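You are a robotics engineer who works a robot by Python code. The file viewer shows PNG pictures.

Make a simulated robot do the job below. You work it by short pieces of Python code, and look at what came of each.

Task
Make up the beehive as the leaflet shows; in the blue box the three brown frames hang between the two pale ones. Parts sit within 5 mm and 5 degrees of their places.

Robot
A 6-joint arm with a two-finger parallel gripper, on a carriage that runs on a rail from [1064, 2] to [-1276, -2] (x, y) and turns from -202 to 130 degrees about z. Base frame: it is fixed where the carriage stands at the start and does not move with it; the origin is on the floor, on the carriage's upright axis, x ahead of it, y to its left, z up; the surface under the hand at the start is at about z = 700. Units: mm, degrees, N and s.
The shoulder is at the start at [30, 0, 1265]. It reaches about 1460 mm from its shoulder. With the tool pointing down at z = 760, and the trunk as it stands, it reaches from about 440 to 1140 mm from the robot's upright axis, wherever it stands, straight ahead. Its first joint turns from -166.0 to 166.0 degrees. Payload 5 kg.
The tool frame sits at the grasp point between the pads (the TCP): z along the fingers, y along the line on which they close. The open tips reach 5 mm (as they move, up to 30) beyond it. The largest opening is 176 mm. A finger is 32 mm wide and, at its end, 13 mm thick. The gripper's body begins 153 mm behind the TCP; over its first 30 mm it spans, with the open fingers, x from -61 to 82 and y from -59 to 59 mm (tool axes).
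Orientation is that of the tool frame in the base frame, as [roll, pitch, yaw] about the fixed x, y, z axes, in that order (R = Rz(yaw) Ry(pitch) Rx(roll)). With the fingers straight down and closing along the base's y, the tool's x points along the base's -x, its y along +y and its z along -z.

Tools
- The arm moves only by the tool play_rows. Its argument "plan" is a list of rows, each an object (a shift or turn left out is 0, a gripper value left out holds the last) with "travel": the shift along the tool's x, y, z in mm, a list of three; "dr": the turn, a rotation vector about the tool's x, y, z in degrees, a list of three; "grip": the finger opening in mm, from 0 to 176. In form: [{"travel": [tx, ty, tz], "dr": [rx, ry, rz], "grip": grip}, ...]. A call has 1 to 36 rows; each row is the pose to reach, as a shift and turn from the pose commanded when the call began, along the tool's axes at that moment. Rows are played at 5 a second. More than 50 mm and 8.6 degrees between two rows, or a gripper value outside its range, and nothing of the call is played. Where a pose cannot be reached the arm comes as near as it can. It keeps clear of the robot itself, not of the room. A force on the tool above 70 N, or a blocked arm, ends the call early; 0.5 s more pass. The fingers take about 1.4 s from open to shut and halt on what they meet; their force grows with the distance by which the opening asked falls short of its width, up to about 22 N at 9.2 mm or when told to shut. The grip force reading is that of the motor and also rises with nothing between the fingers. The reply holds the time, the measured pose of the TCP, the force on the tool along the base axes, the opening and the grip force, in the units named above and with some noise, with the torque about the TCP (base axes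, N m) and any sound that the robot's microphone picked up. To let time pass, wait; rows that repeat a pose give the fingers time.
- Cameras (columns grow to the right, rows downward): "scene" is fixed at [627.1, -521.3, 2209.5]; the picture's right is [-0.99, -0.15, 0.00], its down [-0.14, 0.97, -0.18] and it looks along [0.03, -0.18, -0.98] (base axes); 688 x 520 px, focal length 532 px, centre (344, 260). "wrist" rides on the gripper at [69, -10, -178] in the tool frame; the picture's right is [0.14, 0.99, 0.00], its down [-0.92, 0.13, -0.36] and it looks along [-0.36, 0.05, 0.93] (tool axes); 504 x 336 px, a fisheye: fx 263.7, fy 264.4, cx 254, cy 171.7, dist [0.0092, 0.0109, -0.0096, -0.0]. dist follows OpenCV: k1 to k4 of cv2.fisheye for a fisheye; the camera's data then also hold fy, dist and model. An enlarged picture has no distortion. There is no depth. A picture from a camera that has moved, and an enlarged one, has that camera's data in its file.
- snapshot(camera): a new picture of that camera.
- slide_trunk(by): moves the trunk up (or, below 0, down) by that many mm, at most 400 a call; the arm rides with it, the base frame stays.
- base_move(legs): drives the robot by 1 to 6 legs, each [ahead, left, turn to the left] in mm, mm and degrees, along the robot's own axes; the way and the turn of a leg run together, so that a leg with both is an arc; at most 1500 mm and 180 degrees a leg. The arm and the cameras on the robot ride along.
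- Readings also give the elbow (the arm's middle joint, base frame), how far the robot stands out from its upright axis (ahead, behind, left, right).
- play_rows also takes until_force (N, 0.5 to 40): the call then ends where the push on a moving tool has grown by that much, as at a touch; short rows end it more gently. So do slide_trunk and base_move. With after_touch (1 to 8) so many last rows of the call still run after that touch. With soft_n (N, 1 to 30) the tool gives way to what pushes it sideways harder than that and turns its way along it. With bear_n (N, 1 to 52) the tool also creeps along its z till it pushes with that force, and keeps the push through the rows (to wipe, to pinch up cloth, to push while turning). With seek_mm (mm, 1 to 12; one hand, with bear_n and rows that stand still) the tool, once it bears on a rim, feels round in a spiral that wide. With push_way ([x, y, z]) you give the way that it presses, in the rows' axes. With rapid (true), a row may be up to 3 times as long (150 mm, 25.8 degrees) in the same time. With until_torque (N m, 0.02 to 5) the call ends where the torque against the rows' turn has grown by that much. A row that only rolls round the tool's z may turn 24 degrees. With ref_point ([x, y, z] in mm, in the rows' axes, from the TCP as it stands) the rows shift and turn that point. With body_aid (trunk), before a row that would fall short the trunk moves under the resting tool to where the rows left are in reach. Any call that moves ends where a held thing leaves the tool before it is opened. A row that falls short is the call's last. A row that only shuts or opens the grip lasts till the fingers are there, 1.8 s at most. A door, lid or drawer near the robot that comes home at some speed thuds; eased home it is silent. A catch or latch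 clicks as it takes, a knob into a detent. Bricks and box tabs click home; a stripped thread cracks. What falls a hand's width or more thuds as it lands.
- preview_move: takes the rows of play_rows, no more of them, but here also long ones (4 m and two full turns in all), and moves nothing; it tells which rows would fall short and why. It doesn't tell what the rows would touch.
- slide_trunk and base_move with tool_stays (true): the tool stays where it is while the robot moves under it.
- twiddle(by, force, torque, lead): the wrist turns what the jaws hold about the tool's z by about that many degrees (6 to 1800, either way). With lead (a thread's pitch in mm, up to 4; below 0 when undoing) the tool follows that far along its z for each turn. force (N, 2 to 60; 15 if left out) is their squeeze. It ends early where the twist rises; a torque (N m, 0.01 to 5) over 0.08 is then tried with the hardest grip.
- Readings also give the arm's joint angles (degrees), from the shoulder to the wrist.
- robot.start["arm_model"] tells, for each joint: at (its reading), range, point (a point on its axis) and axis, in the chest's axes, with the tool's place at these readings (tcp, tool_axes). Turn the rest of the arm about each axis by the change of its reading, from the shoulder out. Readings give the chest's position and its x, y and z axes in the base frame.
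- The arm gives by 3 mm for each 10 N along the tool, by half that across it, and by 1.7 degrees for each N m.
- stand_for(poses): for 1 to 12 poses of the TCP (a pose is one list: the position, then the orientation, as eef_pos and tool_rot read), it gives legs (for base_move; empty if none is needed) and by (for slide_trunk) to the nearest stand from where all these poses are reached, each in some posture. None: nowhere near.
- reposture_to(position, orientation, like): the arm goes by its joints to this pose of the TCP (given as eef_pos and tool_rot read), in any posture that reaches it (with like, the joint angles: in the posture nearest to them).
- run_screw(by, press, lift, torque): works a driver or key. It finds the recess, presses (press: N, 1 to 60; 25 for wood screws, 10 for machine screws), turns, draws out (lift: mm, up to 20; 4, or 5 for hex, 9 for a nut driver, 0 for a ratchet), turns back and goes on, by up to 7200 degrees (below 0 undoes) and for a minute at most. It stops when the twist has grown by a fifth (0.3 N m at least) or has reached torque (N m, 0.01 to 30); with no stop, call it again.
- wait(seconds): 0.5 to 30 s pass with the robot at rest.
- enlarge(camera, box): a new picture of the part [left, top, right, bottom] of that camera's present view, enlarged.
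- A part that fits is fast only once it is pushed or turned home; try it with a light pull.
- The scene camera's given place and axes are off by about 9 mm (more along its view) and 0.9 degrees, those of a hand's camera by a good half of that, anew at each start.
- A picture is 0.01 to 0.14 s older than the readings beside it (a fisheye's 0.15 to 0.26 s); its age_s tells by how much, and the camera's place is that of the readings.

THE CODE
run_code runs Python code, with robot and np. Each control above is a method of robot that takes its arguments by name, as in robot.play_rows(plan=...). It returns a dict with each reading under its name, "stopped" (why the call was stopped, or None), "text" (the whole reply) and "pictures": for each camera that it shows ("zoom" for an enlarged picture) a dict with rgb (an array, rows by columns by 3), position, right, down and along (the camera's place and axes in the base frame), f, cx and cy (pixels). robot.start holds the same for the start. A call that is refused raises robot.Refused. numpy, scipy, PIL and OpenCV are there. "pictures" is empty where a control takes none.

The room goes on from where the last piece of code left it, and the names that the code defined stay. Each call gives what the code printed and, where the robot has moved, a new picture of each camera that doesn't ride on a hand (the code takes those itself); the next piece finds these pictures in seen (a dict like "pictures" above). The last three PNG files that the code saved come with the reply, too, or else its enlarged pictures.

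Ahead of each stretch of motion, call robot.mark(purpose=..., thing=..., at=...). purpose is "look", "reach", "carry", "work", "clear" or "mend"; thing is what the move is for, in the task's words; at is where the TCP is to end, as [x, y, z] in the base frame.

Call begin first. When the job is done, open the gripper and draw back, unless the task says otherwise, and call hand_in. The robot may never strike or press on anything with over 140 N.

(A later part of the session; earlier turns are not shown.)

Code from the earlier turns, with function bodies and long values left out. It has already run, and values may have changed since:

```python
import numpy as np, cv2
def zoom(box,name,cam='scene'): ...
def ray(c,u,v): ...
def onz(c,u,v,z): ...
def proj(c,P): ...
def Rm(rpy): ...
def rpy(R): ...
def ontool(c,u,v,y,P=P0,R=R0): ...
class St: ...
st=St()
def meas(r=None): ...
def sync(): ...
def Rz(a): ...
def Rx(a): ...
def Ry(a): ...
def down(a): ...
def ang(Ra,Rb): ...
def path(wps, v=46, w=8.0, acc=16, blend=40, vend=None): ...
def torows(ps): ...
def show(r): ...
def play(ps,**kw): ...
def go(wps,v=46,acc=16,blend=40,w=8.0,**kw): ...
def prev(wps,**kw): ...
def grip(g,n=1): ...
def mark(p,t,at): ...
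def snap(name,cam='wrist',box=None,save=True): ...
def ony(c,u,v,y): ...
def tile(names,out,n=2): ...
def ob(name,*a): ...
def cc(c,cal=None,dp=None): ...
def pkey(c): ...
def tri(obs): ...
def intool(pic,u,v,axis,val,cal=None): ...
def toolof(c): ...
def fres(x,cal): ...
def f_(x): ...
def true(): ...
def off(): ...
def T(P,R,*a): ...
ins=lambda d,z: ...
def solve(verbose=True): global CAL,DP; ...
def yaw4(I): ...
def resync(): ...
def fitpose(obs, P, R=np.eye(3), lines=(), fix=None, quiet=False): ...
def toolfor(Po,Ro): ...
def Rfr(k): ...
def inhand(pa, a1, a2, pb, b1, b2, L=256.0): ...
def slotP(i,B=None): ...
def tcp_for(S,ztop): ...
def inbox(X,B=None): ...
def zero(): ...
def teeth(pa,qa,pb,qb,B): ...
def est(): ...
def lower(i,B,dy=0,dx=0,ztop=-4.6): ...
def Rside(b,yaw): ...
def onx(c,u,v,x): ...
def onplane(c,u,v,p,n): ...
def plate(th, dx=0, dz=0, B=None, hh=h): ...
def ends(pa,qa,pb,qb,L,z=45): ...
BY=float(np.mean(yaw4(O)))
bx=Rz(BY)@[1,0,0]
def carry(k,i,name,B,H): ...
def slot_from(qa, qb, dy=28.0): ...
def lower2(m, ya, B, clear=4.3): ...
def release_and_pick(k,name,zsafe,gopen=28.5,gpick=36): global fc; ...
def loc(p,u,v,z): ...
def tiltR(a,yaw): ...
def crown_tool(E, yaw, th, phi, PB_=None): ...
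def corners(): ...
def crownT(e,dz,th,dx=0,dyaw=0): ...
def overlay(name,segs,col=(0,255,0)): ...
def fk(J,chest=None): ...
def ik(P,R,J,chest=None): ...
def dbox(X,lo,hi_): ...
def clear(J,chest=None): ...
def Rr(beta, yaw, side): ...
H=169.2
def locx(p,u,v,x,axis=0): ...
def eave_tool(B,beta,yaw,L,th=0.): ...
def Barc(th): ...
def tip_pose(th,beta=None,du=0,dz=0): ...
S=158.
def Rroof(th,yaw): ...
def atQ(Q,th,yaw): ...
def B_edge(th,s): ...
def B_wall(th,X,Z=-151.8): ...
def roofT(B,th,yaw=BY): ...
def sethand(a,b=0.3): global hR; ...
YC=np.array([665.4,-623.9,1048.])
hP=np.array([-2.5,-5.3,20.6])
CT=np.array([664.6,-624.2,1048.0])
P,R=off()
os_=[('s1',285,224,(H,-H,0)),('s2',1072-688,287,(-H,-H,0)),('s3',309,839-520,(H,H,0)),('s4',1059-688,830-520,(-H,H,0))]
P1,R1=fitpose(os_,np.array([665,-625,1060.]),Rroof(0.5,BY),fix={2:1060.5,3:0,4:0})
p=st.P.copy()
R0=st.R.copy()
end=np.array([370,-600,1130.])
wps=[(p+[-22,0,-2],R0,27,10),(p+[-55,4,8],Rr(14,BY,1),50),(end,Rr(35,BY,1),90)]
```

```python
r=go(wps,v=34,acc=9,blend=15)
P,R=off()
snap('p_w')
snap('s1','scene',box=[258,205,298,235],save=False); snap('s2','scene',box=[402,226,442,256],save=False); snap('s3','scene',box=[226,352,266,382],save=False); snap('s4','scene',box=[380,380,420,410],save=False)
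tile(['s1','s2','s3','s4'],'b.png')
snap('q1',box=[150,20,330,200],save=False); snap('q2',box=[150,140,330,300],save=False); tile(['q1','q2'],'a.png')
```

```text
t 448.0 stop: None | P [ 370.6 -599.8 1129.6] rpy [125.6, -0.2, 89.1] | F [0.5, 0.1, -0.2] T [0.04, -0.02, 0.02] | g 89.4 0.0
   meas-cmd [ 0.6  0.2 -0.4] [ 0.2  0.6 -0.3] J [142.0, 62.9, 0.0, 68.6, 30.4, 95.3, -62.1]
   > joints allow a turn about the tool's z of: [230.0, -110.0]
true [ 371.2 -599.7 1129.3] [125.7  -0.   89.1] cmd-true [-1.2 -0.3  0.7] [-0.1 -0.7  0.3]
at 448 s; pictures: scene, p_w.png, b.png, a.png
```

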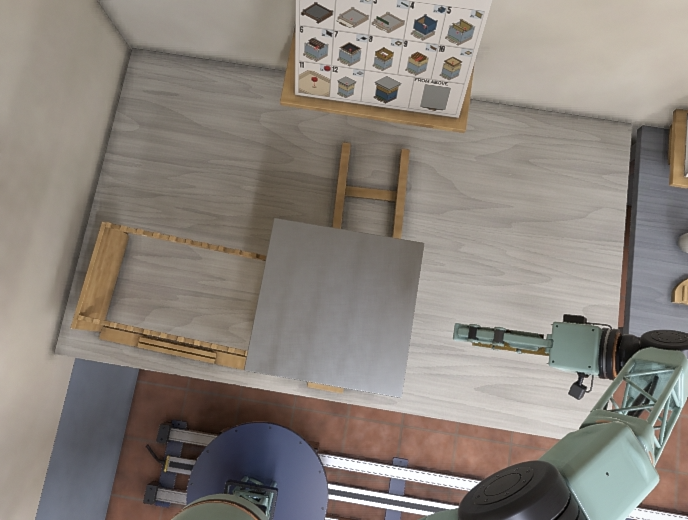

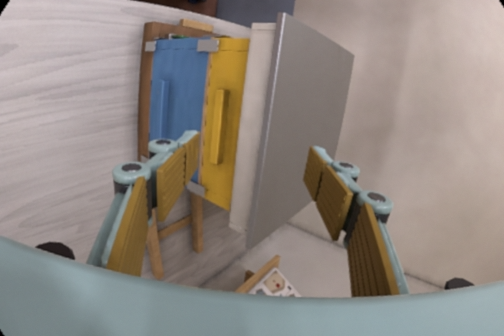

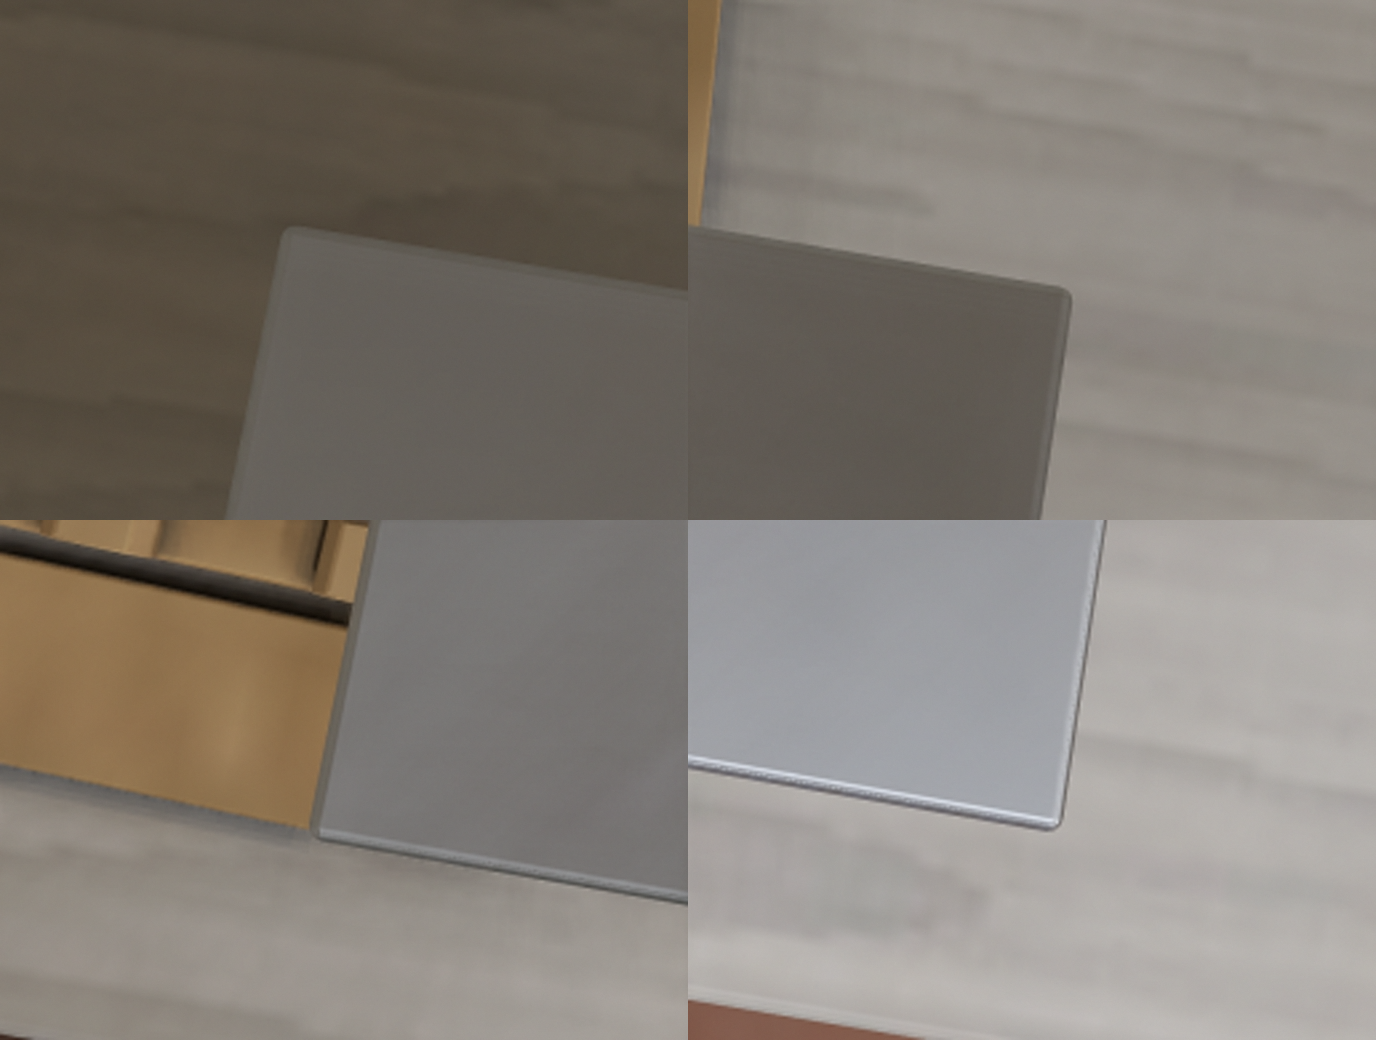

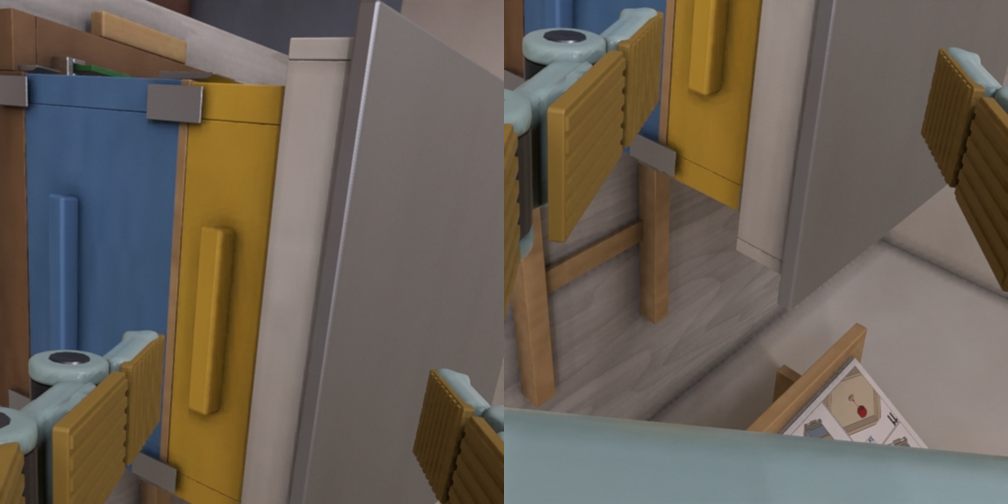

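```python
snap('q3',box=[325,30,385,90],save=False); snap('q4',box=[245,0,305,60],save=False); snap('q5',box=[215,200,275,260],save=False); snap('q6',box=[130,10,230,110],save=False); tile(['q3','q4','q5','q6'],'a.png')
```

```text
at 448 s; pictures: a.png
```

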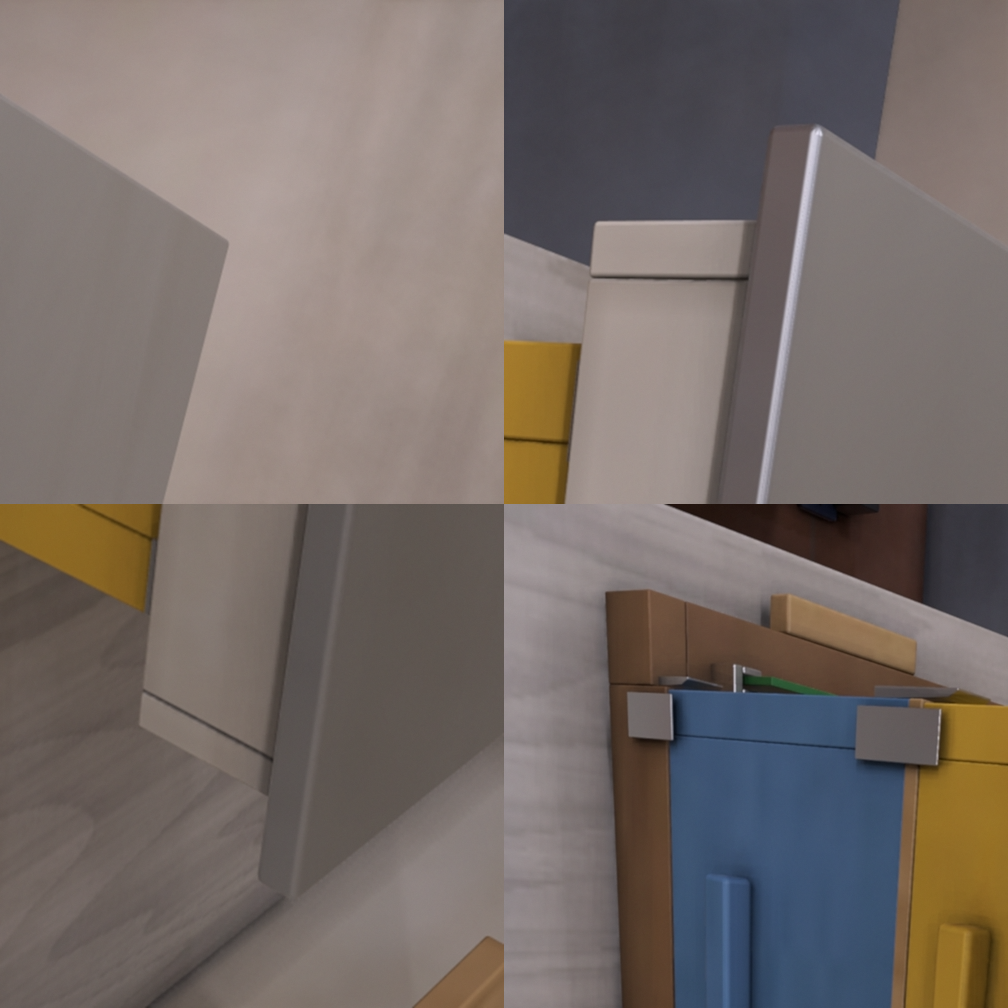

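```python
ow=[('q3',229,243,(H,H,0)),('q4',822-504,124,(-H,H,0)),('q5',293,898-504,(-H,-H,0)),('q4',595-504,221,(-S,S,-55)),('q5',139,724-504,(-S,-S,-55))]
P1,R1=fitpose(ow,np.array([665,-625,1060.]),Rroof(0,BY))
Py,Ry_=fitpose([],np.array([665,-624,1020.]),Rz(BY),lines=[('q4',0,341,(-140,140,0),(-140,140,-90)),('q4',76,344,(-140,140,0),(-140,140,-90)),('q5',0,543-504,(-140,-140,0),(-140,-140,-90)),('q5',143,612-504,(-140,-140,0),(-140,-140,-90))],fix={2:1020,3:0,4:0,5:0})
print('roof - yellow',P1-Py)
c=cc('q6'); print('front faces y: floor seam',onx(c,630-504,684-504,Py[0]-138.6),'blue',onx(c,780-504,694-504,Py[0]-138.6),'yellow',onx(c,980-504,705-504,Py[0]-138.6))
```

```text
fit [ 667.2 -622.4 1061.7] [-0.   0.1 -0.4] res [0.  0.4 0.3 0.4 0.3] []
fit [ 665.9 -624.4 1020. ] [-0.   0.  -0.6] res [] [ 0.  -0.   0.4 -0.4  0.  -0.   0.  -0. ]
roof - yellow [ 1.4  2.  41.7]
front faces y: floor seam [ 527.3 -480.   716.8] blue [ 527.3 -481.8  833.6] yellow [ 527.3 -482.9  951.5]
at 448 s; pictures: none, as the robot has not moved
```

Request:
hand_in()

```text
Handed in.
```

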